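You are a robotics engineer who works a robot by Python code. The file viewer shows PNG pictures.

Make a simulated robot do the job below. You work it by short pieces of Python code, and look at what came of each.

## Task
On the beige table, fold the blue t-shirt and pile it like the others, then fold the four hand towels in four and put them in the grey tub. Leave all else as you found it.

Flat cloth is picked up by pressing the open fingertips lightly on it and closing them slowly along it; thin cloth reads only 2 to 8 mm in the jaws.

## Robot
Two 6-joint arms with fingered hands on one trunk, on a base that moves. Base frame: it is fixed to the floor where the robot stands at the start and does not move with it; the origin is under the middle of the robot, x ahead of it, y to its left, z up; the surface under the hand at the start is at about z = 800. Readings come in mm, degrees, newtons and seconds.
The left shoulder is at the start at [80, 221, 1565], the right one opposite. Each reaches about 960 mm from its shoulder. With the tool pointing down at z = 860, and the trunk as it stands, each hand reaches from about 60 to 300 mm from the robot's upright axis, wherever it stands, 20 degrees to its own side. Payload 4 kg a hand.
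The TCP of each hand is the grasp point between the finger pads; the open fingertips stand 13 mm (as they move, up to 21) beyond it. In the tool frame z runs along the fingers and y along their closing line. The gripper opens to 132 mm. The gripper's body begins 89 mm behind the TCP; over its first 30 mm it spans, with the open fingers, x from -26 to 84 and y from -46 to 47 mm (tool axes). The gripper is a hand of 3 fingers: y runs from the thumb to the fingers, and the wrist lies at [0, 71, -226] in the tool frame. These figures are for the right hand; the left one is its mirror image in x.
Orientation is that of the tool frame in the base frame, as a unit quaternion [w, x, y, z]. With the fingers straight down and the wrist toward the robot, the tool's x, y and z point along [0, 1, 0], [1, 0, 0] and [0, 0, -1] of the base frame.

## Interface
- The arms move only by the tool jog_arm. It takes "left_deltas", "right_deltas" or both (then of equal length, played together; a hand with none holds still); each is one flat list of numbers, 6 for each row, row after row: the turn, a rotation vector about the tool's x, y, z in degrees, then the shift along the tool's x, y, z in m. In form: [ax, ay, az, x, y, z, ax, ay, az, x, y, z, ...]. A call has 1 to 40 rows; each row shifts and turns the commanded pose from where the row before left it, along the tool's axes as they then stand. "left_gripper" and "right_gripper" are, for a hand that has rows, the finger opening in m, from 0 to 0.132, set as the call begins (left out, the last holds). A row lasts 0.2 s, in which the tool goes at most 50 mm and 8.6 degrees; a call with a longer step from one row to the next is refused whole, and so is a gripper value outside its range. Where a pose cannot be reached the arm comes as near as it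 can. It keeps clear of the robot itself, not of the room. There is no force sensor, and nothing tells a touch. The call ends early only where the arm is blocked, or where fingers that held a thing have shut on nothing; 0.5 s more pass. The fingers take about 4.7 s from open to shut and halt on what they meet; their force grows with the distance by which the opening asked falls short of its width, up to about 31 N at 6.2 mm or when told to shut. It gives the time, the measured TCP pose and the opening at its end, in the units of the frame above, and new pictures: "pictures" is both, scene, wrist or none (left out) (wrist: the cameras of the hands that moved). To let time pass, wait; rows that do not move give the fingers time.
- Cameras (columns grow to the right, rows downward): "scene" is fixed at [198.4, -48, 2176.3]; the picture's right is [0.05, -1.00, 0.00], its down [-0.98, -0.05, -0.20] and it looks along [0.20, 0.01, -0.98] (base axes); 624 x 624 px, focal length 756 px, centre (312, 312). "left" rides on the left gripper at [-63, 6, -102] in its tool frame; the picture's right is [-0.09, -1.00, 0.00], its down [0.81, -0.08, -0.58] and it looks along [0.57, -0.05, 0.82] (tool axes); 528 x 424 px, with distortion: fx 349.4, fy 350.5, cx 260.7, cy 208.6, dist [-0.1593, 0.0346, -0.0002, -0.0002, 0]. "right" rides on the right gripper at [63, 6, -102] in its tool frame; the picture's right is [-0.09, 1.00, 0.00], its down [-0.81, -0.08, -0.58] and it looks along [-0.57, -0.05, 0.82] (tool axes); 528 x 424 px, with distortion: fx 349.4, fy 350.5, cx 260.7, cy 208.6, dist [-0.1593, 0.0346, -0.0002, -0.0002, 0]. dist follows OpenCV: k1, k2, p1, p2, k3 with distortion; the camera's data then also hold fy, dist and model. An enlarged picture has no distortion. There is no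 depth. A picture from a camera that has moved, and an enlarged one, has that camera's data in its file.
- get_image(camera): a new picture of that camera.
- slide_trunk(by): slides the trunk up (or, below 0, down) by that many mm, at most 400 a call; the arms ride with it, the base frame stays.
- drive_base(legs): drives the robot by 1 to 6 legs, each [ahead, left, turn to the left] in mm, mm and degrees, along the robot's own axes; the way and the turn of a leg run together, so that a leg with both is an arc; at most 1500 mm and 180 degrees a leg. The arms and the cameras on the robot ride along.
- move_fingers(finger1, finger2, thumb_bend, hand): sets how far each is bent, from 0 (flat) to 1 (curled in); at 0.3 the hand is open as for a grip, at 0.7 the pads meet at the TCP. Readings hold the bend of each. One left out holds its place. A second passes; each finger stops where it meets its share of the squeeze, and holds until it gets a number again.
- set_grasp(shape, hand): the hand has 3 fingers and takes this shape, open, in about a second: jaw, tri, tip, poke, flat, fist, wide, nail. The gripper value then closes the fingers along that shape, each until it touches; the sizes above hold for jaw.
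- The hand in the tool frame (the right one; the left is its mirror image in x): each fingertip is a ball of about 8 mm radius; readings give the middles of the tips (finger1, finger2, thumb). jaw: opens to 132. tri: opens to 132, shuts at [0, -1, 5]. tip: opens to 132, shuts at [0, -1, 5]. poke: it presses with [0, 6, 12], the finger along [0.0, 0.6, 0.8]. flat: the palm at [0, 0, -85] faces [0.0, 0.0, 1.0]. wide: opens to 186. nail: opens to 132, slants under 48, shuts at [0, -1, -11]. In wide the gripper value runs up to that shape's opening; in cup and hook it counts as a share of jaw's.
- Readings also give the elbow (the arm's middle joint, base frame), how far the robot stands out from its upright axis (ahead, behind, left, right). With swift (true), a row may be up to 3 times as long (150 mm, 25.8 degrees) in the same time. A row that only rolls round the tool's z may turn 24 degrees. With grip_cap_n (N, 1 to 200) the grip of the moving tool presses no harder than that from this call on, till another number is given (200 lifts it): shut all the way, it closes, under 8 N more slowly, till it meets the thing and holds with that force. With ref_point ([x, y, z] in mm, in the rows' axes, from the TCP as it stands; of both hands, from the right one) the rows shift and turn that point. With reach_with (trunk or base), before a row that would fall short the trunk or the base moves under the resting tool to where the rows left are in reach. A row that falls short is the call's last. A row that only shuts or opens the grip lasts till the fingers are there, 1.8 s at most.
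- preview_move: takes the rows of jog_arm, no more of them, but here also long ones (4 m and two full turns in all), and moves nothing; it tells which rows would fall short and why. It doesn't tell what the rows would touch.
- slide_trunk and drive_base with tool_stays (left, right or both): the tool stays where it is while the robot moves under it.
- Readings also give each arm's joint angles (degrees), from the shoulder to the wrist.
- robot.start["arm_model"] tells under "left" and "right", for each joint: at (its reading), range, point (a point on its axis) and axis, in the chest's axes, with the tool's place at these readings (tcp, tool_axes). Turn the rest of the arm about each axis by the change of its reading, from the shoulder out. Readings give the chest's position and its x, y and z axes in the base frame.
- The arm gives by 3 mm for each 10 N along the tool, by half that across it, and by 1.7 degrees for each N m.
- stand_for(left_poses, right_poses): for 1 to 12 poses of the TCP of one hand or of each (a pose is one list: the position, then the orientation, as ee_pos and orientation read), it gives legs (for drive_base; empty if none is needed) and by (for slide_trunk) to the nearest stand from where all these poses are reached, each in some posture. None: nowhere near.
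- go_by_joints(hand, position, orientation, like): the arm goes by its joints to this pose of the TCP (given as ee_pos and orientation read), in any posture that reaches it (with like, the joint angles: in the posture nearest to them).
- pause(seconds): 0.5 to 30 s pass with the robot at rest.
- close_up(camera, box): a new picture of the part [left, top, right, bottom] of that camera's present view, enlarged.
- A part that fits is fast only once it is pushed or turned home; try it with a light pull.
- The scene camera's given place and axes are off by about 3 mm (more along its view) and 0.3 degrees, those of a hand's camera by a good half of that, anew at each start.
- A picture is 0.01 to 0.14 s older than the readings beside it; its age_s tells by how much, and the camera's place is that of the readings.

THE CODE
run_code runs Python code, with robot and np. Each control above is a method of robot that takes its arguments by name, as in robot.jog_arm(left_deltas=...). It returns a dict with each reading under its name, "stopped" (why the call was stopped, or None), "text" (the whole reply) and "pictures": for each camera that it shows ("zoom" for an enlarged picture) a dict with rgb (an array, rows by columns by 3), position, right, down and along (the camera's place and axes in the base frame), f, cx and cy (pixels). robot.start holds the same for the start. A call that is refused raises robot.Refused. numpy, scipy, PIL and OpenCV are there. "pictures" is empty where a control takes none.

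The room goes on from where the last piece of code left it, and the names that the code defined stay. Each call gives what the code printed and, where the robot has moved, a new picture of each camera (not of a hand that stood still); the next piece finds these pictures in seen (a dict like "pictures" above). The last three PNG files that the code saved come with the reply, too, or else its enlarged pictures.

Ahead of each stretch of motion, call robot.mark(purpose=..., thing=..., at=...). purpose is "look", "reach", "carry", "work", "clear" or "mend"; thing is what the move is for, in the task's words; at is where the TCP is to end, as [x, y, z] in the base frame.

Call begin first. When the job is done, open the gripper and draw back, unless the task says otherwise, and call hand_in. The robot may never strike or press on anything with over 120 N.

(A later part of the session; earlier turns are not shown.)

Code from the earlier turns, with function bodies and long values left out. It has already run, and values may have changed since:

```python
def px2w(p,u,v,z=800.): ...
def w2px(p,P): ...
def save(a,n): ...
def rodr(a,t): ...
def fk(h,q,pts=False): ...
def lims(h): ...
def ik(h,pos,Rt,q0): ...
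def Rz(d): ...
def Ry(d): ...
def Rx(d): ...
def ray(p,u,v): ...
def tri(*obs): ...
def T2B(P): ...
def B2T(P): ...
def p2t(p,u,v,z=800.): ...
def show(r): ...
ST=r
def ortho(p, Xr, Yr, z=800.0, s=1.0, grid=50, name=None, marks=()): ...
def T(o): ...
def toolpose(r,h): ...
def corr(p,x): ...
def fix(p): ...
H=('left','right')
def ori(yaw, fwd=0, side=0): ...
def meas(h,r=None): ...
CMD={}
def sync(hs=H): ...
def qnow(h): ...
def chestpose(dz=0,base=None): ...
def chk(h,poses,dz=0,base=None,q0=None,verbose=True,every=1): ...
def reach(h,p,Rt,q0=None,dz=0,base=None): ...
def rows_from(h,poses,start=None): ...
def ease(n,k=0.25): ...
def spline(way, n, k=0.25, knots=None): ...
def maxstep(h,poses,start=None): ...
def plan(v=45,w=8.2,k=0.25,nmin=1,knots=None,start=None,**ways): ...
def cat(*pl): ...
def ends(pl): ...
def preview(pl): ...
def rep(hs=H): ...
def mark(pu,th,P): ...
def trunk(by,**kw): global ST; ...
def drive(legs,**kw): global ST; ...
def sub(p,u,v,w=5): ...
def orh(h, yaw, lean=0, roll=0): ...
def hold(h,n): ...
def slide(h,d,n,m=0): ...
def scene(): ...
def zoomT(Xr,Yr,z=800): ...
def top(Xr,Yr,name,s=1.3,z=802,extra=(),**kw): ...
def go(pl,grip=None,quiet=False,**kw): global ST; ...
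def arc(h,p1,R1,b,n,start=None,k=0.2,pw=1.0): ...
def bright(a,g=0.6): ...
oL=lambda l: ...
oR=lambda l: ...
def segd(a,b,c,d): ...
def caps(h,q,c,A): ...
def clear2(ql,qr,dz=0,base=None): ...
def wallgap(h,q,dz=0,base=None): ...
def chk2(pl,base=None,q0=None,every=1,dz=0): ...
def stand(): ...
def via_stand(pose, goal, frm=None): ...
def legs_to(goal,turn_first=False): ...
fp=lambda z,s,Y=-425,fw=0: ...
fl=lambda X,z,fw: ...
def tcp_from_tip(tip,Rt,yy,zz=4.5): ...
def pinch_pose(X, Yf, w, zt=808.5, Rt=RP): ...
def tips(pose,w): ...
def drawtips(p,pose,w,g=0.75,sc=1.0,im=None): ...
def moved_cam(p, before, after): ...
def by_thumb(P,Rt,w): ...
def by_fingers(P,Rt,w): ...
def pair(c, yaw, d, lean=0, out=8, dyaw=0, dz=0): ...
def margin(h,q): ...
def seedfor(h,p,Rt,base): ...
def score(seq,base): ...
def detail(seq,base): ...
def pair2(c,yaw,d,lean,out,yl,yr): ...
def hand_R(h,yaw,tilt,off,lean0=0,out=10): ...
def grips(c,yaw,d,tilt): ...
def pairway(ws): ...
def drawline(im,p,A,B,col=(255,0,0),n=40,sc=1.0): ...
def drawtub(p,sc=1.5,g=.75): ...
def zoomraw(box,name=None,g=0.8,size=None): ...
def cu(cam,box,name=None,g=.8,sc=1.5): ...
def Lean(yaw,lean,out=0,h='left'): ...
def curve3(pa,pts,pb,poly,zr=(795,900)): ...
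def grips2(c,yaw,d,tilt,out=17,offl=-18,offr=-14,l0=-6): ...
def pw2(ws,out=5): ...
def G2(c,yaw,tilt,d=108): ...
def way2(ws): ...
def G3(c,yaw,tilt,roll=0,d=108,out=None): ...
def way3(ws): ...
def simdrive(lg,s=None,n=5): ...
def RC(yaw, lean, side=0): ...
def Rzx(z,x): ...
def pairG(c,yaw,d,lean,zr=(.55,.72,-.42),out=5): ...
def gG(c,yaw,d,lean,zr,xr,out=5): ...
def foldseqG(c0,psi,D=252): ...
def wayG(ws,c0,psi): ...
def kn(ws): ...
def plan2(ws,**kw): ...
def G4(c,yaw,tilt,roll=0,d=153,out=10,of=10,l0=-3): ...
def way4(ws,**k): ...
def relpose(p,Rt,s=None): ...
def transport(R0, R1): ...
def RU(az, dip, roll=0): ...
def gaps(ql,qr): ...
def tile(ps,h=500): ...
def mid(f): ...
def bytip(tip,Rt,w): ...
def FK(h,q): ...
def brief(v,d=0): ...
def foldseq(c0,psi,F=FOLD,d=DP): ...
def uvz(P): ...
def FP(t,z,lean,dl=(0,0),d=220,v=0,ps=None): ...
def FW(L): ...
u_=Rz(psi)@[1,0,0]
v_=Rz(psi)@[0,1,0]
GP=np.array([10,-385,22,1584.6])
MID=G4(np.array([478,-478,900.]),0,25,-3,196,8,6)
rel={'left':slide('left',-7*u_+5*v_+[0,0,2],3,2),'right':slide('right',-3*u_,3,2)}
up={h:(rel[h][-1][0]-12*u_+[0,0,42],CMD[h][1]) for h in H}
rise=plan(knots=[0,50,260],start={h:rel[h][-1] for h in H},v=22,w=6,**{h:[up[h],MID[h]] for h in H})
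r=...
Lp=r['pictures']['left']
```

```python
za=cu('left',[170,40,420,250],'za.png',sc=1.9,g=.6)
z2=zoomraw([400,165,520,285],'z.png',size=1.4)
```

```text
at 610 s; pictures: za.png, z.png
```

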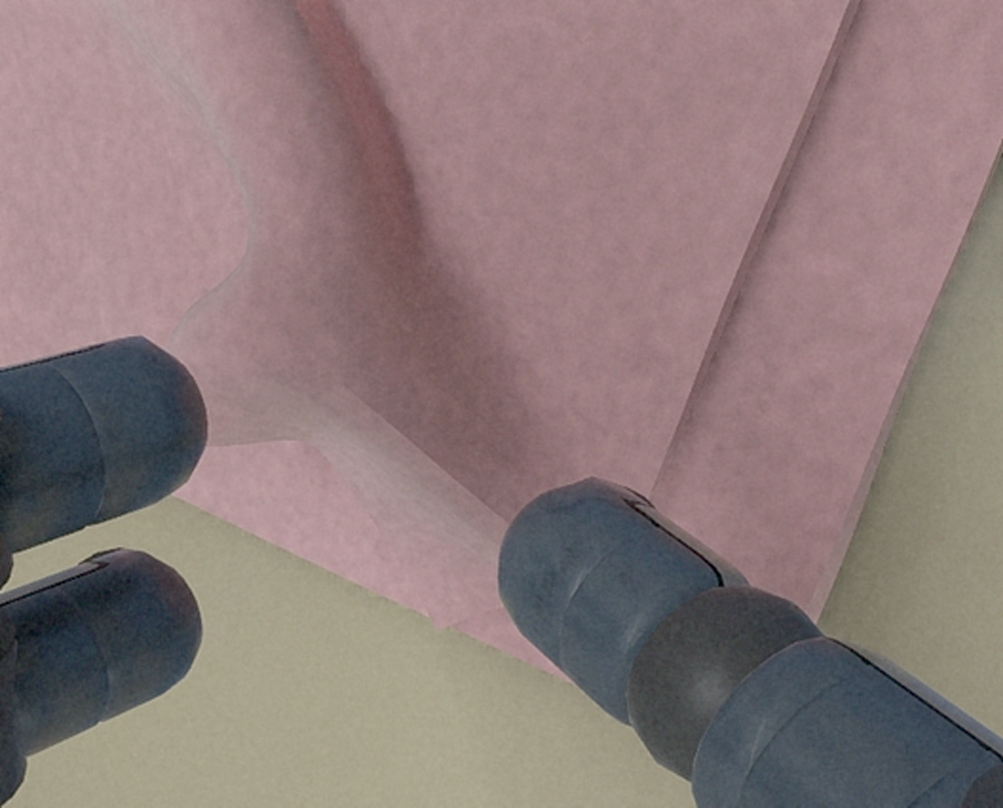

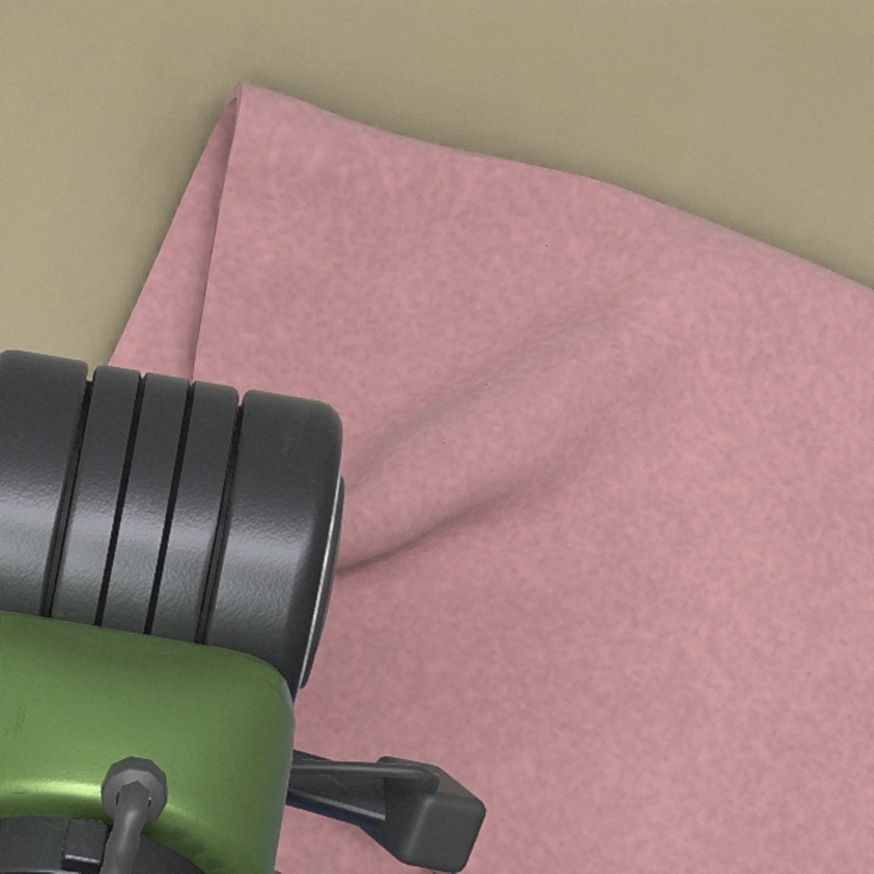

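```python
c0=np.array([435,-443,0.]); psi=-35.3; u_=Rz(psi)@[1,0,0]; v_=Rz(psi)@[0,1,0]; CM=c0+104*u_; print(CM)
pl=plan2({h:[MID[h]] for h in H},v=26,w=7); chk2(pl,every=4); r=preview(pl)
if 'every row is in reach' in r['text']:
    mark('reach','pink hand towel',G4(CM+[0,0,870],psi+90,6,-6,136,14,12)['right'][0])
    r=go(pl,grip={'left':55,'right':55})
    lg=legs_to(GP); print(lg)
    drive(lg,tool_stays='both'); print(stand()); rep()
```

```text
[ 519.87830937 -503.09719294    0.        ]
0 [518, -376, 881] e0 [1, 8, 69, 6, -84, -9] wall237 | [386, -543, 881] e0 [-29, 8, 69, 6, -82, 28] wall369 gap 62
4 [489, -379, 895] e0 [-1, 6, 75, 15, -91, 15] wall254 | [453, -567, 895] e0 [-23, 26, 47, 1, -88, -1] wall294 gap 46
6 [478, -380, 900] e0 [-1, 5, 77, 19, -92, 24] wall259 | [478, -576, 900] e0 [-21, 37, 28, -1, -84, -11] wall254 gap 53
7 rows: every row is in reach
left fingertips at the last pose, as now bent (base frame): [[578.0, -262.0, 906.0], [573.0, -239.0, 901.0], [534.0, -265.0, 887.0]]
right fingertips at the last pose, as now bent (base frame): [[616.0, -431.0, 903.0], [624.0, -453.0, 902.0], [580.0, -456.0, 887.0]]
t=612.6 left at [ 478.8 -380.   899.1] d [ 0.8  0.  -0.9] ang 0.9 w 55.0 q [ -2   5  78  18 -93  24] tipz [902.5, 896.4, 873.9] cz 1584.6
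t=612.6 right at [ 477.3 -576.8  898.3] d [-0.7 -0.8 -1.7] ang 0.6 w 55.0 q [-21  35  33  -1 -86 -11] tipz [899.6, 898.1, 873.8] cz 1584.6
[[84.48718513273242, -64.16111902117039, 46.85]]
t 619.9 stopped None
left [ 478.2 -379.5  899.1] w 55.0 q [-43.8, 20.5, 0.0, 56.0, 17.8, -88.9, 18.7]
right [ 476.2 -577.   898.9] w 55.0 q [28.4, -12.4, 0.0, 96.2, -1.6, -101.6, -13.7]
base [   9.2 -382.2] 35.4 chest z 1584.6
[   9.21019437 -382.19599987   21.85       1584.6       ]
t=619.9 left at [ 478.2 -379.5  899.1] d [0. 0. 0.] ang 0.0 w 55.0 q [-44  20  56  18 -89  19] tipz [902.5, 896.3, 874.0] cz 1584.6
t=619.9 right at [ 476.2 -577.   898.9] d [0. 0. 0.] ang 0.0 w 55.0 q [  28  -12   96   -2 -102  -14] tipz [900.3, 898.8, 874.4] cz 1584.6
at 620 s; pictures: scene, right, left
```

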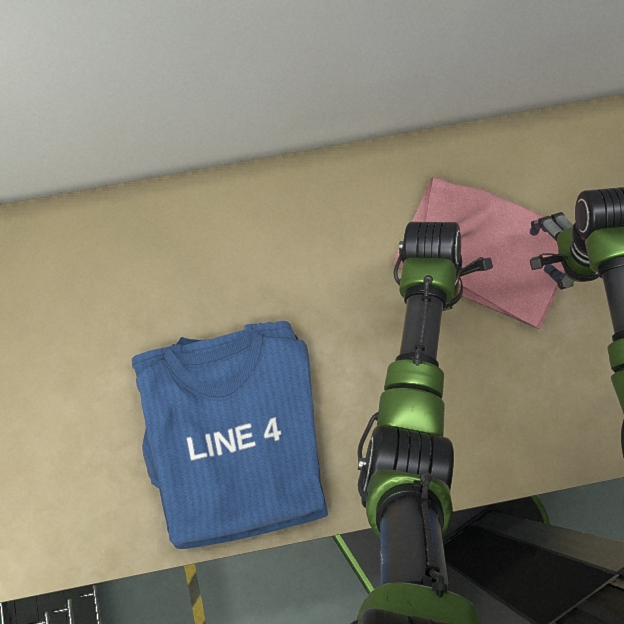

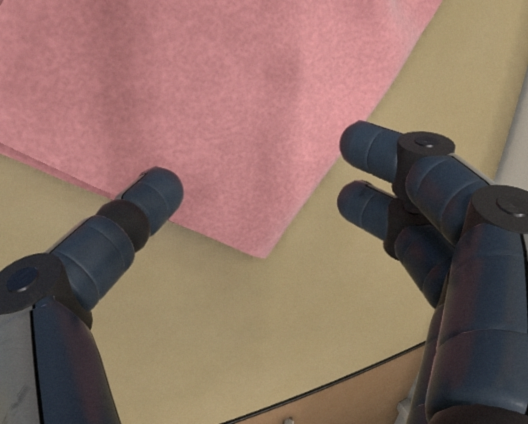

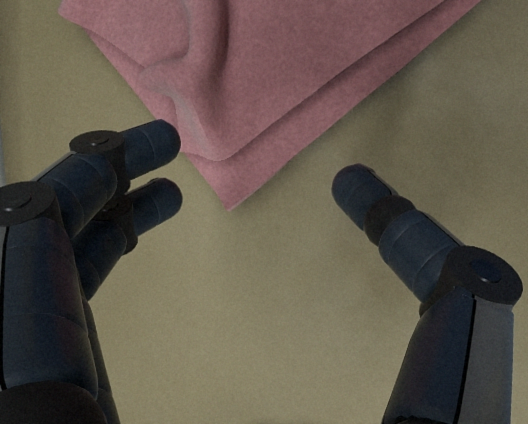

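```python
Lp=seen['left']; Rp=seen['right']
zz=top((320,720),(-720,-280),'o.png',s=2.0,z=807)
print('bottom-left corner (left cam)',B2T(px2w(Lp,229,210,805)).round(1),' fold right (right cam)',B2T(px2w(Rp,264,258,812)).round(1))
za=cu('left',[40,0,300,220],'za.png',sc=1.8,g=.6)
```

```text
bottom-left corner (left cam) [ 525.7 -319.9  805. ]  fold right (right cam) [ 513.8 -682.2  812. ]
at 620 s; pictures: o.png, za.png
```

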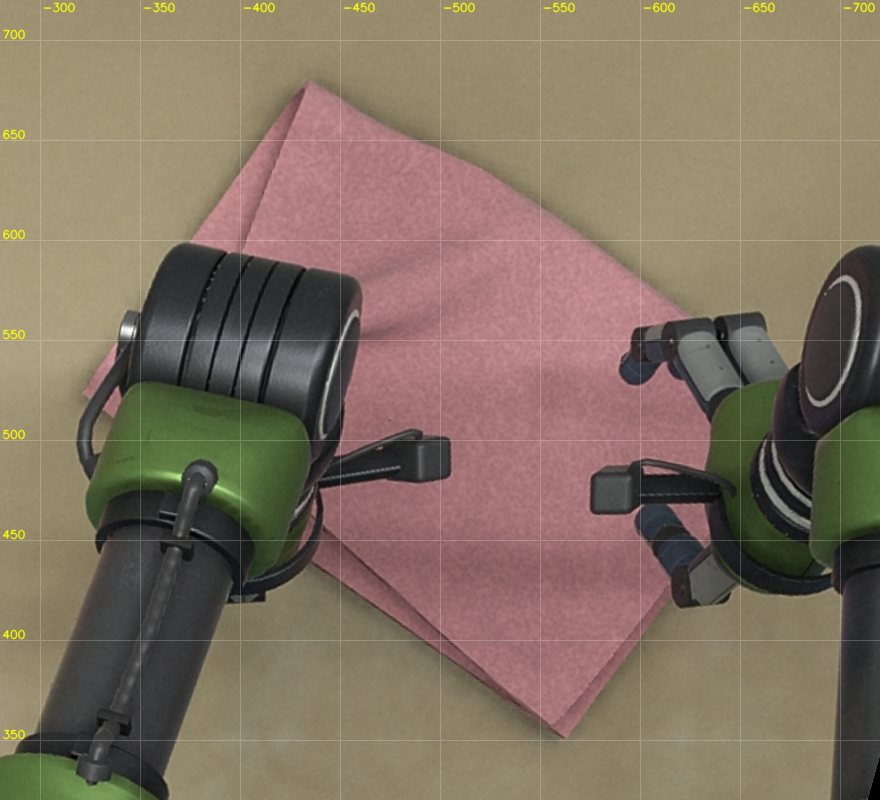

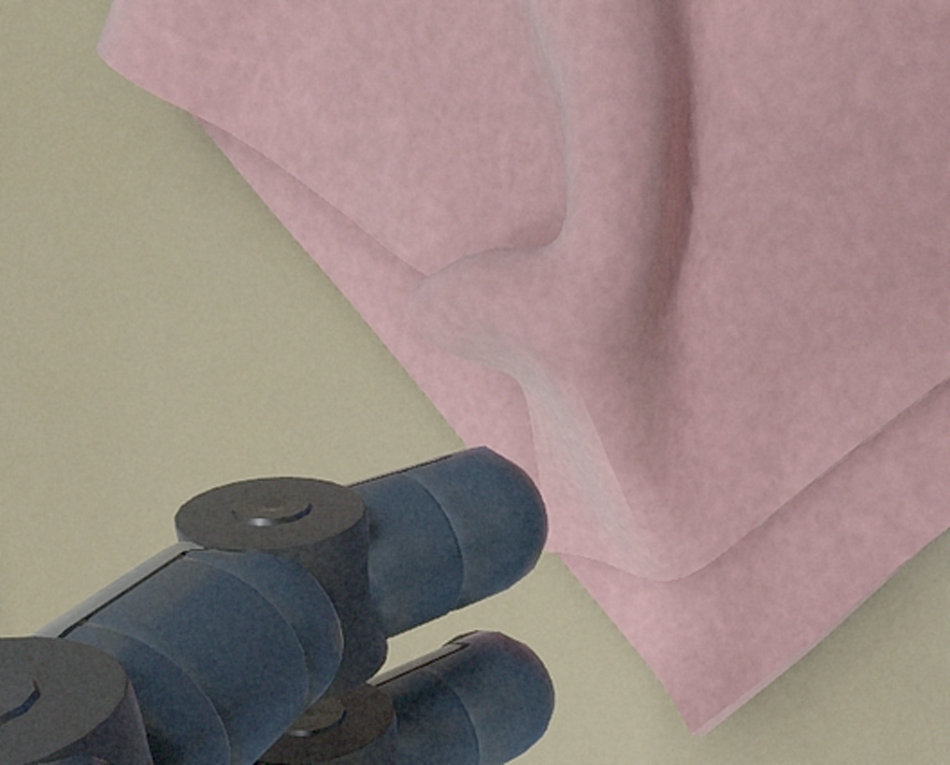

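```python
c0=np.array([437.5,-441,0.]); psi=-36.3; u_=Rz(psi)@[1,0,0]; v_=Rz(psi)@[0,1,0]; CM=c0+103*u_; sync()
def GR(z,tl=6): return G4(CM+[0,0,z],psi+90,tl,-5,136,14,12)
W1=G4(np.array([502,-492,910.]),27,15,-4,165,12,10)
ws={h:[W1[h],GR(918)[h]] for h in H}
pl=plan2(ws,v=24,w=6.5); QL,_=chk('left',pl['left'],verbose=False); QR,_=chk('right',pl['right'],verbose=False); gp_=[gaps(a,b)[0] for a,b in zip(QL,QR)]; print(gp_)
b=np.r_[stand()[:3],1520]; detail([GR(853),GR(817)],b)
for h in H: print(h,[t.round(1).tolist() for t in tips(GR(817)[h],55)])
r=preview(pl)
```

```text
[(53, 7, 7), (50, 7, 7), (47, 7, 7), (45, 7, 7), (43, 7, 7), (41, 7, 7), (38, 7, 7), (34, 7, 7), (30, 7, 7), (26, 7, 7), (23, 7, 7), (21, 7, 7)]
[466, -462, 853] e0 [-50, 17, 61, 41, -63, 72] elb[132, -219, 1174] | [575, -542, 853] e0 [15, 15, 67, -29, -106, -64] elb[297, -542, 1168] |  gap 21
[466, -462, 817] e0 [-50, 20, 50, 44, -57, 66] elb[147, -227, 1182] | [575, -542, 817] e0 [15, 17, 57, -28, -100, -60] elb[311, -540, 1174] |  gap 21
left [[471.8, -425.1, 809.9], [492.1, -434.7, 818.2], [452.0, -495.3, 811.4]]
right [[578.5, -504.6, 815.4], [600.3, -514.2, 812.2], [559.9, -575.1, 811.2]]
12 rows: every row is in reach
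left fingertips at the last pose, as now bent (base frame): [[579.0, -307.0, 919.0], [557.0, -302.0, 911.0], [554.0, -375.0, 912.0]]
right fingertips at the last pose, as now bent (base frame): [[680.0, -355.0, 917.0], [704.0, -359.0, 913.0], [679.0, -428.0, 912.0]]
at 620 s; pictures: scene
```

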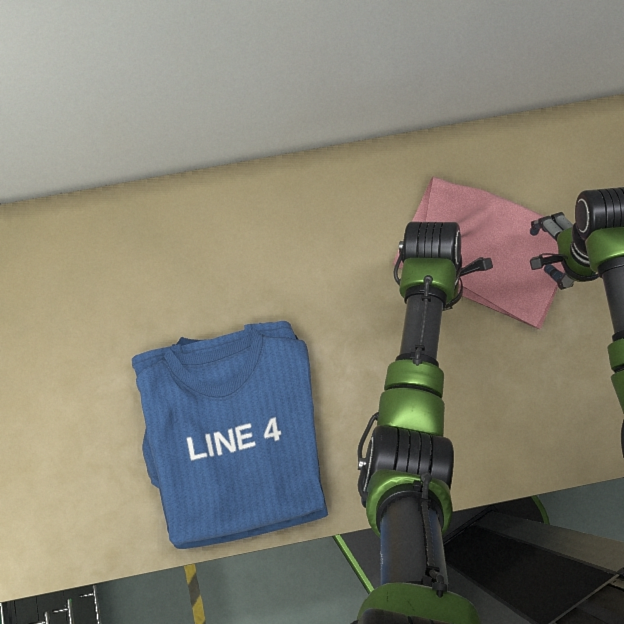

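```python
mark('reach','pink hand towel',GR(817)['right'][0])
r=go(pl)
trunk(-65)
Lp=robot.get_image(camera='left')['pictures']['left']; Rp=robot.get_image(camera='right')['pictures']['right']
g=GR(817)
save(np.hstack([drawtips(Lp,g['left'],55,sc=1.4),drawtips(Rp,g['right'],55,sc=1.4)]),'hands.png')
```

```text
t=623.7 left at [ 465.2 -461.   918. ] d [-0.5  0.7  0. ] ang 0.3 w 55.0 q [-50  17  62  41 -64  72] tipz [911.6, 902.2, 904.8] cz 1584.6
t=623.7 right at [ 574.9 -541.5  917.9] d [-0.4  0.8 -0.1] ang 0.2 w 55.0 q [  15   14   68  -29 -107  -64] tipz [908.4, 905.0, 905.2] cz 1584.6
None
t=625.0 left at [ 465.1 -461.3  853.9] d [0. 0. 0.] ang 0.0 w 55.0 q [-50  17  62  41 -64  72] tipz [847.5, 838.1, 840.7] cz 1519.5
t=625.0 right at [ 575.  -541.5  853.7] d [0. 0. 0.] ang 0.0 w 55.0 q [  15   14   68  -29 -107  -64] tipz [844.2, 840.8, 841.0] cz 1519.5
at 625 s; pictures: scene, right, left, hands.png
```

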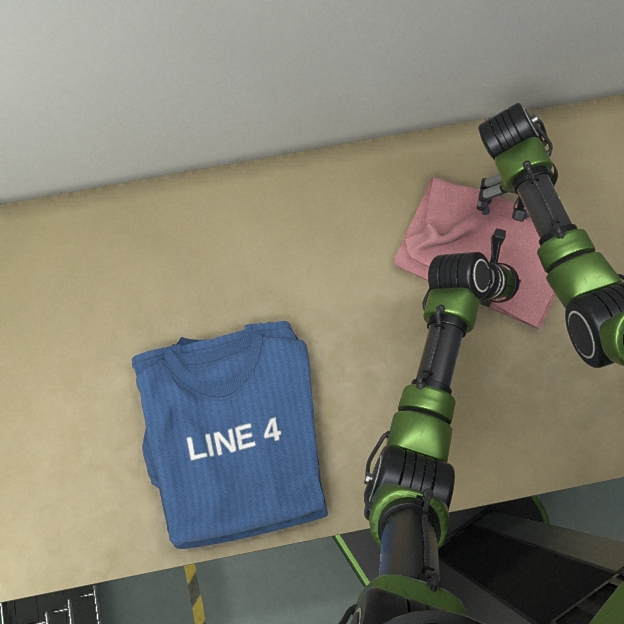

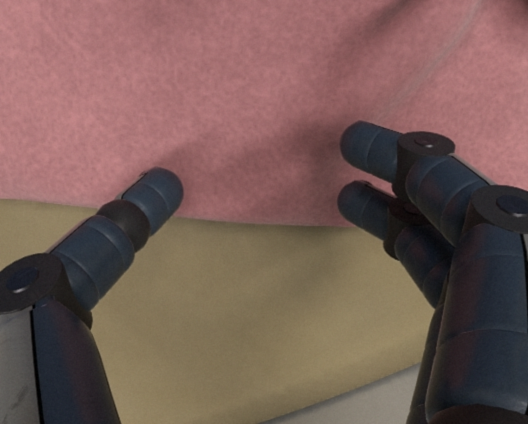

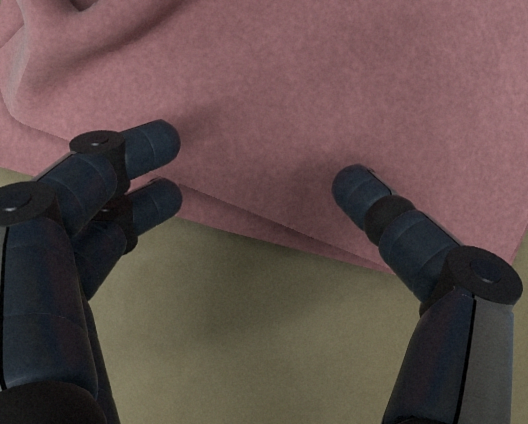

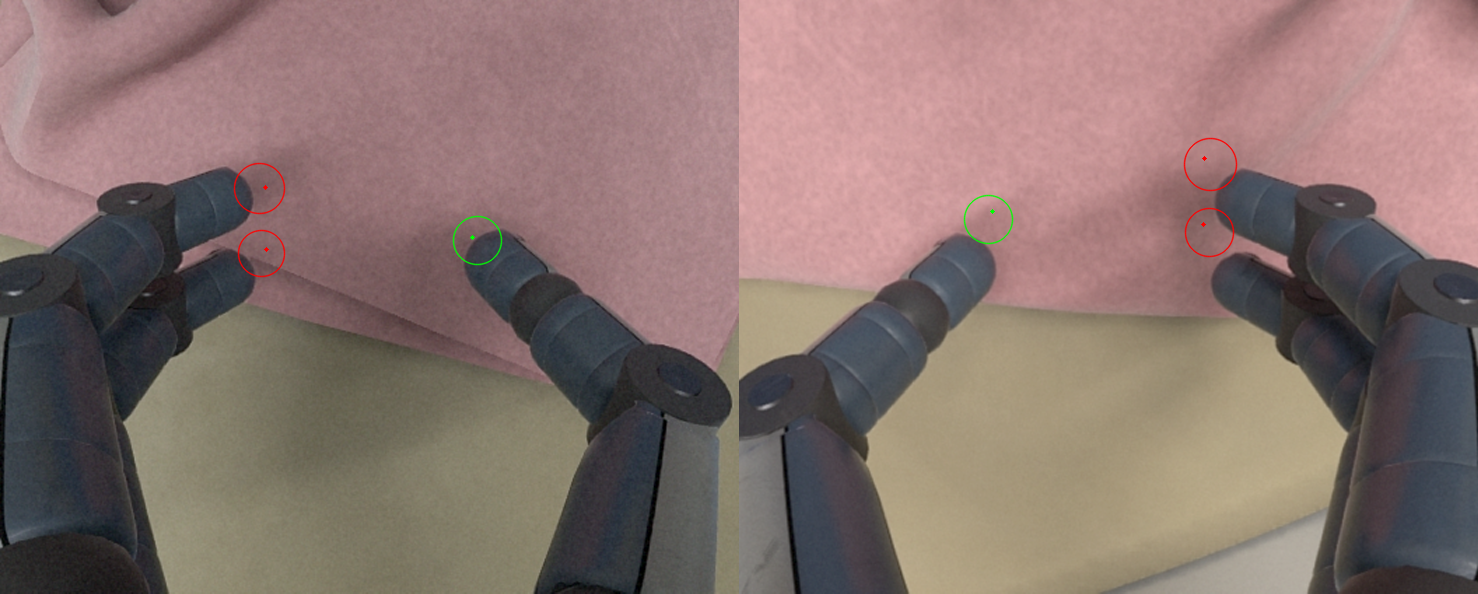

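```python
CM=c0+110*u_; sync(); g=GR(817)
g['right']=(g['right'][0]-[0,0,0.8],g['right'][1])
pl=plan2({h:[g[h]] for h in H},v=12); r=preview(pl)
if 'every row is in reach' in r['text']:
    mark('reach','pink hand towel',g['right'][0])
    r=go(pl)
    r=go({h:hold(h,11) for h in H},grip={'left':0,'right':0},pictures='both'); print(ST['left_bend'],ST['right_bend'],ST['left_fingertips'],ST['right_fingertips'])
    save(tile([r['pictures']['left'],r['pictures']['right']],600),'hands.png')
    zz=top((320,720),(-720,-280),'o.png',s=1.8,z=809)
```

```text
4 rows: every row is in reach
left fingertips at the last pose, as now bent (base frame): [[586.0, -310.0, 817.0], [564.0, -305.0, 809.0], [562.0, -378.0, 810.0]]
right fingertips at the last pose, as now bent (base frame): [[687.0, -358.0, 814.0], [710.0, -362.0, 811.0], [685.0, -431.0, 810.0]]
t=626.5 left at [ 470.6 -465.3  820.1] d [-0.8  0.6  3.1] ang 0.2 w 55.0 q [-51  21  49  44 -57  66] tipz [813.9, 804.9, 806.4] cz 1519.8
t=626.5 right at [ 580.1 -545.5  819.7] d [-0.8  0.9  3.5] ang 0.3 w 55.0 q [  16   18   57  -28 -100  -61] tipz [810.2, 806.6, 807.1] cz 1519.8
t=631.5 left at [ 473.1 -465.4  819. ] d [1.8 0.5 2. ] ang 0.6 w 6.6 q [-51  22  49  44 -57  66] tipz [808.8, 806.3, 808.2] cz 1519.5
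t=631.5 right at [ 581.1 -544.6  818.4] d [0.1 1.8 2.2] ang 0.5 w 11.3 q [  16   18   57  -28 -100  -61] tipz [808.0, 806.6, 807.8] cz 1519.5
[0.7, 0.66, 0.73] [0.71, 0.69, 0.66] [[-12.4, 6.9, 7.4], [11.3, 16.7, 1.8], [-0.1, -7.6, 2.6]] [[12.7, 7.9, 4.7], [-11.9, 11.6, 2.8], [-0.3, -11.5, 1.9]]
at 632 s; pictures: scene, right, left, hands.png, o.png
```

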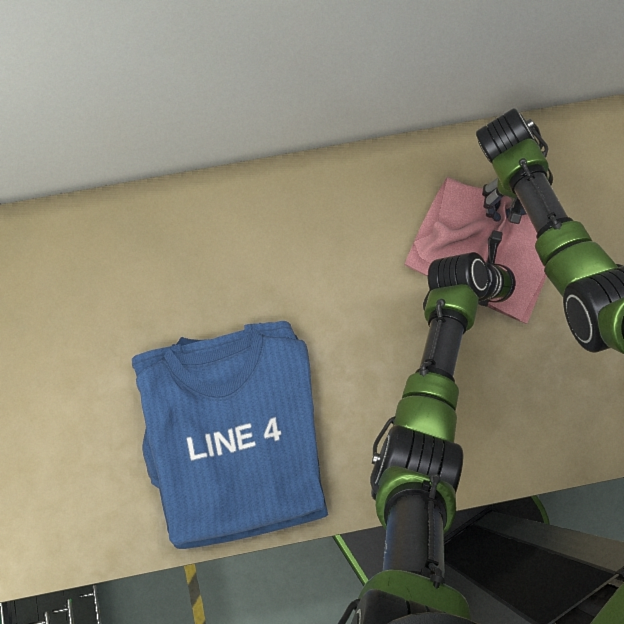

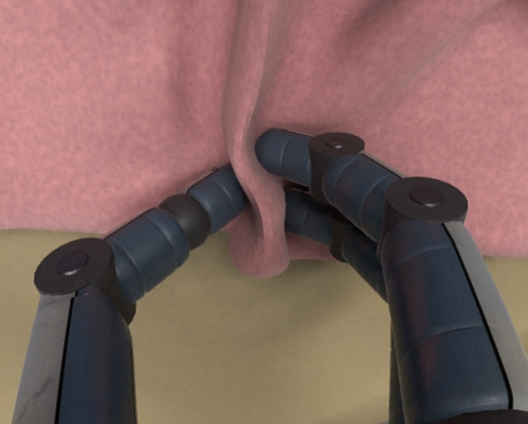

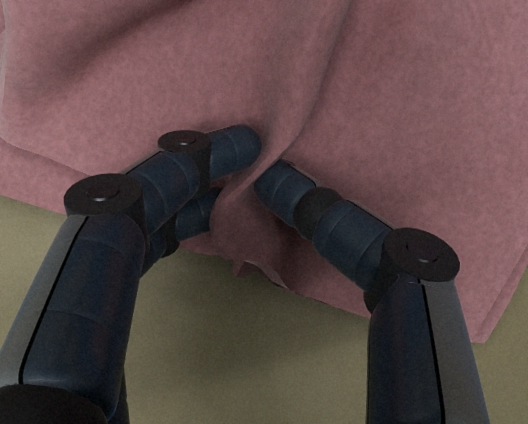

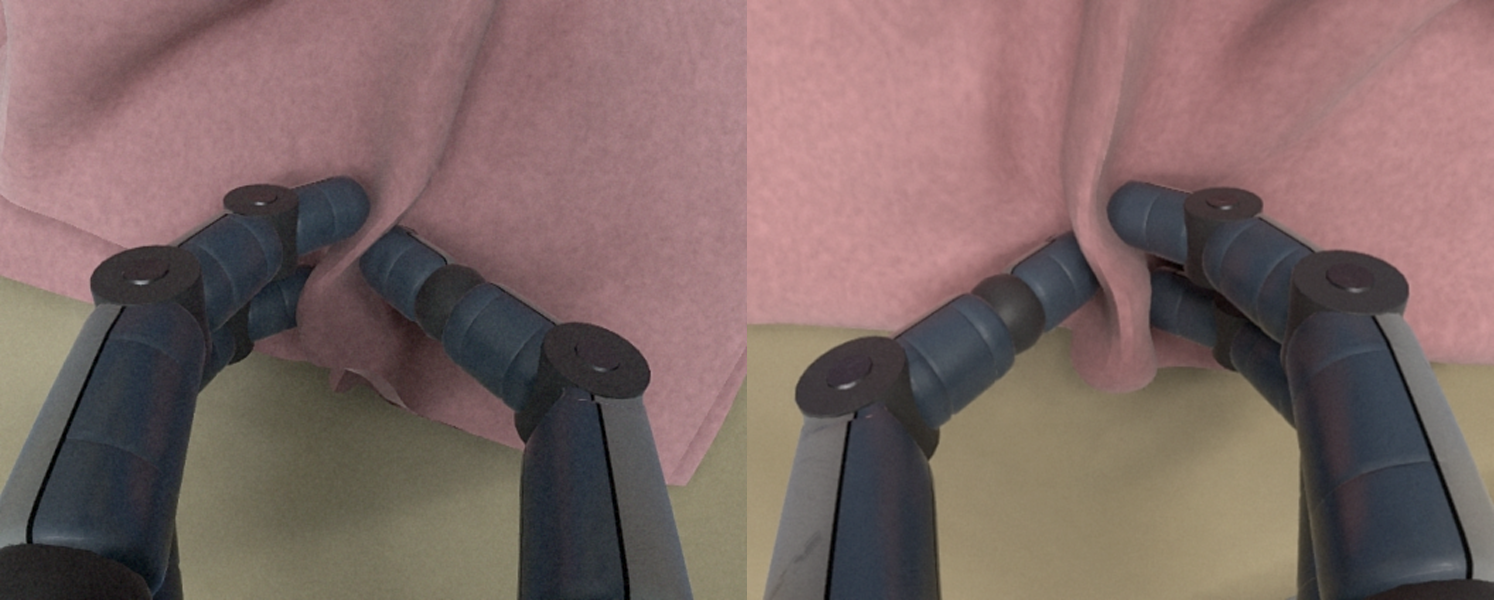

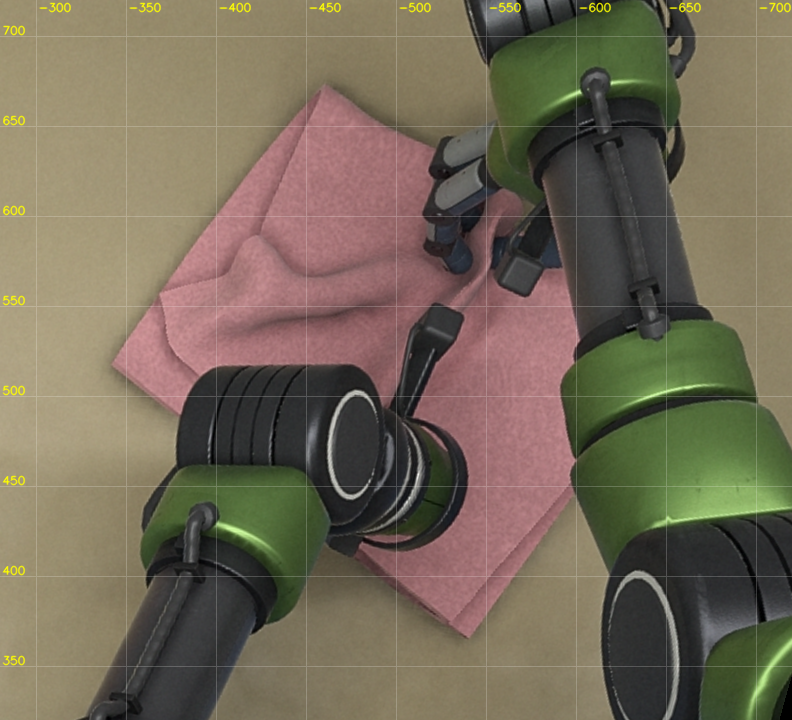

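```python
def G5(c,yaw,tl,roll,d=135): return G4(np.array(c,float),yaw,tl,roll,d,14,12)
TUB=[([413,600,1075],88,62,0),([413,745,1030],90,61,0),([413,725,990],90,58,0),([413,675,978],90,52,0),([413,615,940],90,40,0),([413,553,892],90,24,0)]
for cz in (1380,1420,1460):
    b=np.array([-52,78,56,cz]); print(cz,[ (round(s[0]),round(s[1])) for s in [score([G5(*w)],b) for w in TUB]])
detail([G5(*w) for w in TUB],np.array([-52,78,56,1400]))
print('lift'); b=stand()
LIFT=[([526,-500,875],54,19,-5),([524,-478,960],52,41,-4),([515,-420,1075],50,60,-2),([505,-370,1170],50,68,0)]
detail([G5(*w) for w in LIFT],b)
```

```text
1380 [(3, 19), (27, 19), (29, 19), (18, 19), (8, 19), (2, 19)]
1420 [(9, 19), (24, 19), (22, 19), (24, 19), (15, 19), (9, 19)]
1460 [(14, 19), (10, 19), (-1, 19), (29, 19), (22, 19), (17, 19)]
[346, 602, 1075] e0 [-35, 24, 100, -10, -98, 59] elb[-13, 337, 1075] | [480, 598, 1075] e0 [4, 33, 89, 13, -109, -49] elb[321, 206, 1107] |  gap 19
[346, 745, 1030] e0 [-21, 33, 79, -4, -85, 51] elb[2, 401, 1106] | [480, 745, 1030] e0 [-4, 55, 40, 10, -83, -49] elb[343, 305, 1219] |  gap 19
[346, 725, 990] e0 [-22, 30, 77, -2, -83, 53] elb[-5, 391, 1097] | [480, 725, 990] e0 [-3, 53, 39, 9, -82, -49] elb[341, 296, 1206] |  gap 19
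[346, 675, 978] e0 [-25, 28, 81, 1, -88, 57] elb[-12, 375, 1087] | [480, 675, 978] e0 [-2, 46, 52, 6, -94, -49] elb[334, 271, 1169] |  gap 19
[346, 615, 940] e0 [-27, 26, 82, 11, -92, 63] elb[-18, 364, 1080] | [480, 615, 940] e0 [-1, 43, 55, -1, -103, -51] elb[330, 258, 1153] |  gap 19
[346, 553, 892] e0 [-27, 25, 78, 24, -94, 67] elb[-23, 361, 1077] | [480, 553, 892] e0 [-1, 44, 47, -10, -110, -52] elb[331, 261, 1157] |  gap 19
lift
[471, -460, 875] e0 [-56, 16, 67, 25, -62, 82] elb[117, -226, 1170] | [581, -540, 875] e0 [20, 9, 80, -21, -103, -69] elb[261, -554, 1155] |  gap 10
[471, -436, 960] e0 [-63, 13, 84, -1, -74, 91] elb[91, -227, 1162] | [577, -520, 960] e0 [27, 0, 102, -3, -104, -73] elb[206, -562, 1145] |  gap -5
[463, -377, 1075] e0 [-66, 8, 103, -18, -91, 86] elb[67, -211, 1154] | [567, -463, 1075] e0 [28, -4, 121, 14, -108, -67] elb[176, -559, 1143] |  gap 20
[453, -327, 1170] e0 [-65, 8, 117, -27, -103, 77] elb[65, -207, 1153] | [557, -413, 1170] e1 [23, -2, 132, 21, -115, -57] elb[192, -558, 1144] |  gap 19
at 632 s; pictures: none, as the robot has not moved
```

```python
sync()
for LIFT in ([([530,-492,875],53,16,-5),([545,-440,965],50,38,-3),([540,-370,1075],48,58,-1),([525,-320,1150],48,66,0)],
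             [([530,-495,875],51,14,-5),([540,-460,965],44,36,-3),([540,-390,1075],44,58,-1),([520,-320,1150],48,66,0)]):
    ws={h:[G5(*w)[h] for w in LIFT] for h in H}; pl=plan2(ws,v=30,w=6)
    QL,eL=chk('left',pl['left'],verbose=False); QR,eR=chk('right',pl['right'],verbose=False)
    print([gaps(a,b)[0] for a,b in zip(QL,QR)]); print(QR[:,4].round().tolist(),eL.max().round(1),eR.max().round(1)); print([round(np.linalg.norm(a[0]-b[0])) for a,b in zip(pl['left'],pl['right'])])
```

```text
[(20, 7, 7), (20, 7, 7), (20, 7, 7), (20, 3, 1), (20, 7, 7), (20, 7, 7), (20, 7, 7), (20, 7, 7), (20, 7, 7), (20, 7, 7), (20, 7, 7), (19, 7, 7), (19, 7, 7), (19, 7, 7), (19, 7, 7), (19, 7, 7)]
[-101.0, -103.0, -105.0, -106.0, -107.0, -107.0, -107.0, -108.0, -108.0, -109.0, -109.0, -108.0, -110.0, -110.0, -111.0, -111.0] 0.0 0.0
[134, 134, 135, 135, 135, 135, 135, 135, 136, 136, 135, 135, 135, 135, 135, 135]
[(20, 7, 7), (20, 7, 7), (20, 7, 7), (20, 7, 7), (20, 7, 7), (19, 7, 7), (19, 7, 7), (20, 7, 7), (21, 7, 7), (21, 7, 7), (21, 7, 7), (20, 7, 7), (19, 7, 7), (19, 7, 7), (19, 7, 7), (19, 7, 7), (19, 7, 7), (19, 7, 7)]
[-101.0, -103.0, -106.0, -108.0, -109.0, -109.0, -110.0, -110.0, -110.0, -110.0, -110.0, -109.0, -108.0, -110.0, -110.0, -111.0, -111.0, -111.0] 0.0 0.0
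[134, 134, 135, 135, 135, 134, 134, 135, 136, 136, 136, 135, 135, 135, 135, 135, 135, 135]
at 632 s; pictures: none, as the robot has not moved
```

```python
LIFT=[([530,-492,875],53,16,-5),([545,-440,965],50,38,-3),([540,-370,1075],48,58,-1),([528,-315,1165],50,68,0)]
ws={h:[G5(*w)[h] for w in LIFT] for h in H}; pl=plan2(ws,v=28,w=6,k=0.3); r=preview(pl)
if 'every row is in reach' in r['text']:
    mark('work','pink hand towel',ws['right'][-1][0])
    r=go(pl,pictures='both'); print(ST['left_bend'],ST['right_bend'])
    save(tile([r['pictures']['left'],r['pictures']['right']],600),'hands.png')
    z2=zoomraw([350,110,550,310],'z.png',size=1.5)
```

```text
19 rows: every row is in reach
left fingertips at the last pose, as now bent (base frame): [[541.0, -150.0, 1169.0], [519.0, -136.0, 1172.0], [529.0, -153.0, 1153.0]]
right fingertips at the last pose, as now bent (base frame): [[636.0, -203.0, 1164.0], [659.0, -206.0, 1172.0], [648.0, -216.0, 1151.0]]
t=635.9 left at [ 476.4 -270.3 1161.8] d [ 0.1  1.3 -3.2] ang 0.7 w 3.5 q [ -56    5  119  -23 -100   71] tipz [1161.9, 1163.1, 1149.8] cz 1519.5
t=635.9 right at [ 578.9 -357.2 1160.6] d [-0.8  1.2 -4.4] ang 0.5 w 10.1 q [  13    1  127   18 -111  -50] tipz [1156.5, 1161.8, 1146.0] cz 1519.5
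[0.68, 0.66, 0.74] [0.69, 0.68, 0.67]
at 636 s; pictures: scene, right, left, hands.png, z.png
```

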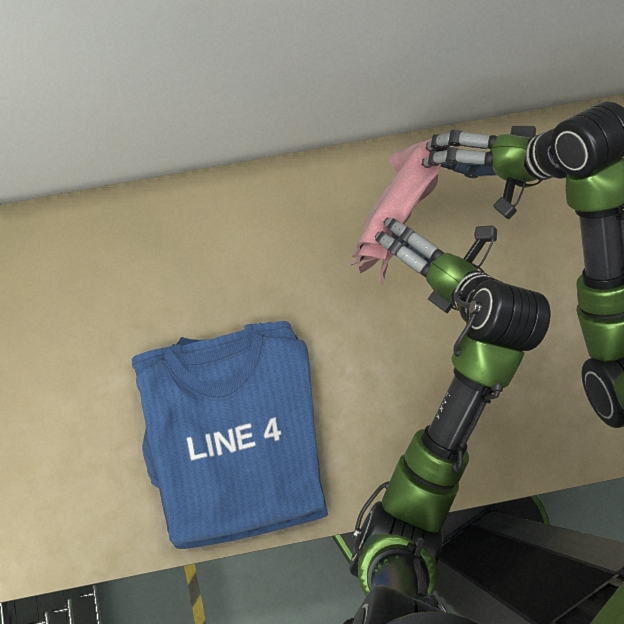

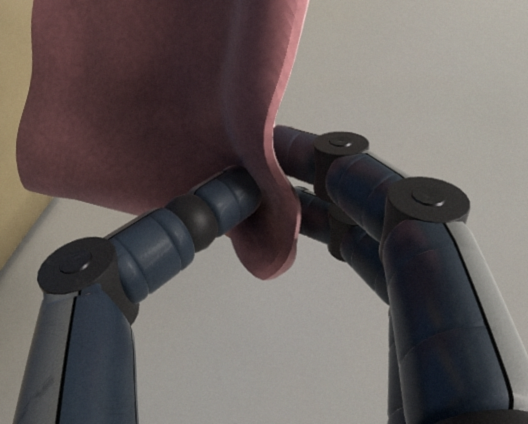

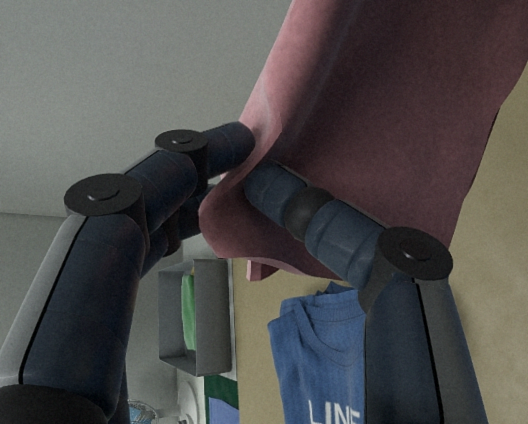

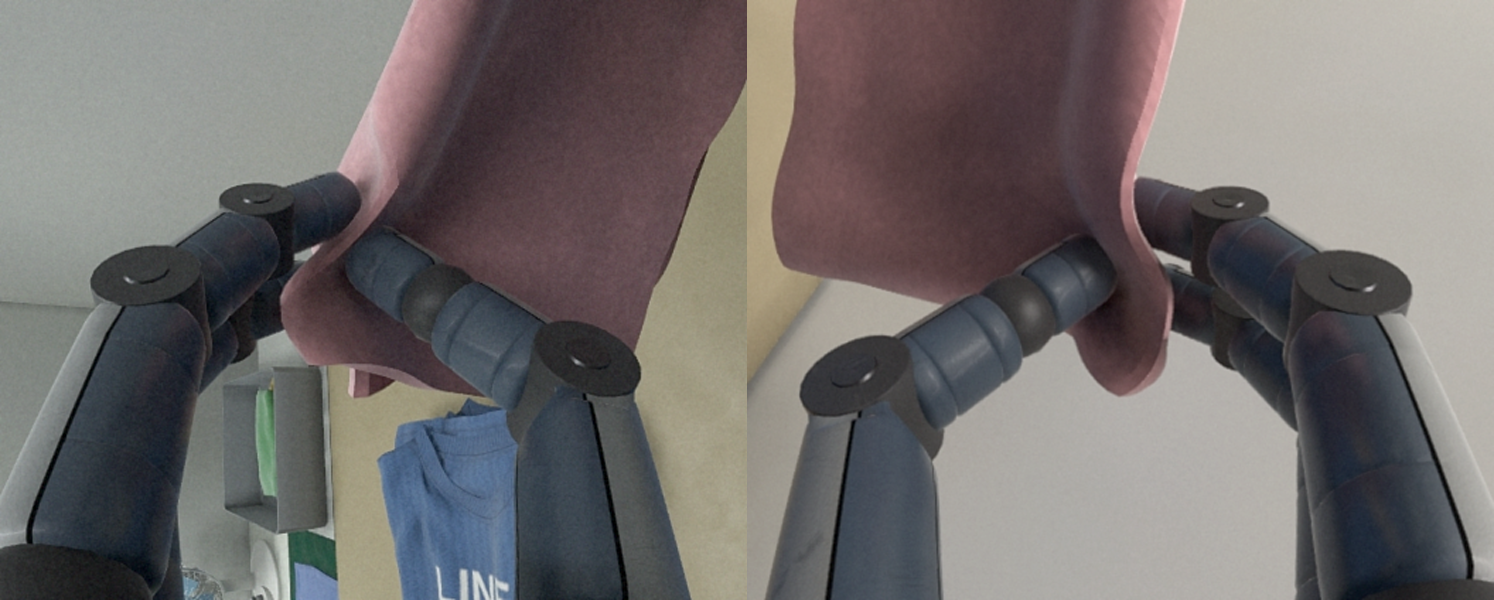

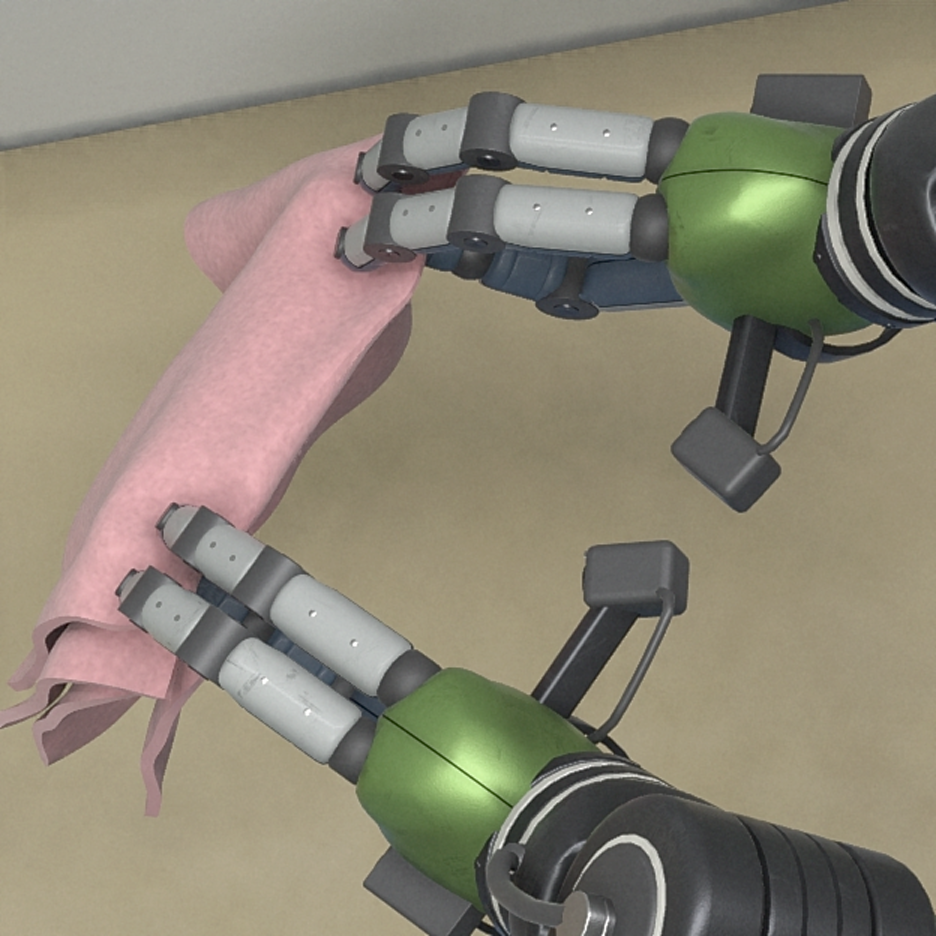

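```python
GT3=np.array([-52,76,56,1420.]); lg=legs_to(GT3); print(lg); simdrive(lg,n=10)
print([ (h,[(c+A@p).round().astype(int).tolist() for p in fk(h,qnow(h),True)[2][2:5]]) for h in H for c,A in [chestpose(0,np.r_[GT3[:3],1520])]])
```

```text
[[243.85974032027184, 400.82766158555927, 34.150000000000006]]
[  16. -336.] 25 [[475.0, -196.0], [583.0, -277.0]] col 28 Yext 17
[  19. -289.] 29 [[470.0, -122.0], [582.0, -196.0]] col 39 Yext 69
[  20. -242.] 32 [[460.0, -49.0], [576.0, -116.0]] col 48 Yext 120
[  18. -195.] 36 [[445.0, 24.0], [566.0, -36.0]] col 54 Yext 170
[  13. -149.] 39 [[427.0, 96.0], [550.0, 43.0]] col 57 Yext 219
[   5. -102.] 42 [[404.0, 166.0], [530.0, 121.0]] col 57 Yext 266
[ -5. -56.] 46 [[377.0, 235.0], [506.0, 197.0]] col 54 Yext 312
[-18. -11.] 49 [[346.0, 302.0], [477.0, 272.0]] col 48 Yext 357
[-34.  33.] 53 [[311.0, 368.0], [443.0, 345.0]] col 39 Yext 399
[-52.  76.] 56 [[272.0, 431.0], [405.0, 417.0]] col 28 Yext 440
[('left', [[-120, 265, 1150], [-8, 265, 1180], [184, 265, 1311]]), ('right', [[210, 50, 1146], [290, 124, 1185], [423, 247, 1330]])]
at 636 s; pictures: none, as the robot has not moved
```

```python
def leg(s,g):
    d=np.array([g[0]-s[0],g[1]-s[1],0]); t=g[2]-s[2]; th=np.radians(t); v=Rz(-s[2]-t/2)@d*(th/2)/np.sin(th/2); return [float(v[0]),float(v[1]),float(t)]
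s0=stand(); m_=np.array([-22,-150,36.]); lg=[leg(s0,m_),leg(m_,GT3)]; print(lg); simdrive(lg,n=4)
mark('carry','pink hand towel',[480,553,892])
drive(lg); print(ST['text'].split('\n')[0:1],[l for l in ST['text'].split('\n') if 'short' in l or 'bump' in l]); print(stand()); rep()
```

```text
[[85.20445404195878, 218.88145613569324, 14.150000000000002], [142.45317164762358, 179.48282544901352, 20.0]]
[   7. -324.] 25 [[466.0, -183.0], [574.0, -263.0]] col 19 Yext 30
[   1. -265.] 29 [[451.0, -97.0], [563.0, -170.0]] col 22 Yext 93
[  -9. -207.] 32 [[430.0, -11.0], [547.0, -78.0]] col 20 Yext 155
[ -22. -150.] 36 [[404.0, 73.0], [524.0, 14.0]] col 15 Yext 215
[-22. -93.] 41 [[383.0, 166.0], [508.0, 118.0]] col 26 Yext 275
[-27. -36.] 46 [[353.0, 258.0], [483.0, 220.0]] col 32 Yext 333
[-37.  21.] 51 [[316.0, 346.0], [448.0, 320.0]] col 33 Yext 388
[-52.  76.] 56 [[272.0, 431.0], [405.0, 417.0]] col 28 Yext 440
t 640.2 stopped None
left [ 269.4  429.2 1161.9] w 3.5 q [-56.1, 4.8, 0.0, 119.1, -22.8, -100.1, 70.7]
right [ 402.6  414.5 1161.1] w 9.8 q [13.2, 1.2, 0.0, 127.3, 17.7, -111.3, -50.2]
base [-57.6  74.9] 69.9 chest z 1519.5
['t: 640.2'] []
[ -57.56056457   74.87003009   56.35       1519.5       ]
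t=640.2 left at [ 269.4  429.2 1161.9] d [0. 0. 0.] ang 0.0 w 3.5 q [ -56    5  119  -23 -100   71] tipz [1162.0, 1163.2, 1149.9] cz 1519.5
t=640.2 right at [ 402.6  414.5 1161.1] d [0. 0. 0.] ang 0.0 w 9.8 q [  13    1  127   18 -111  -50] tipz [1157.1, 1162.3, 1146.5] cz 1519.5
at 640 s; pictures: scene, right, left
```

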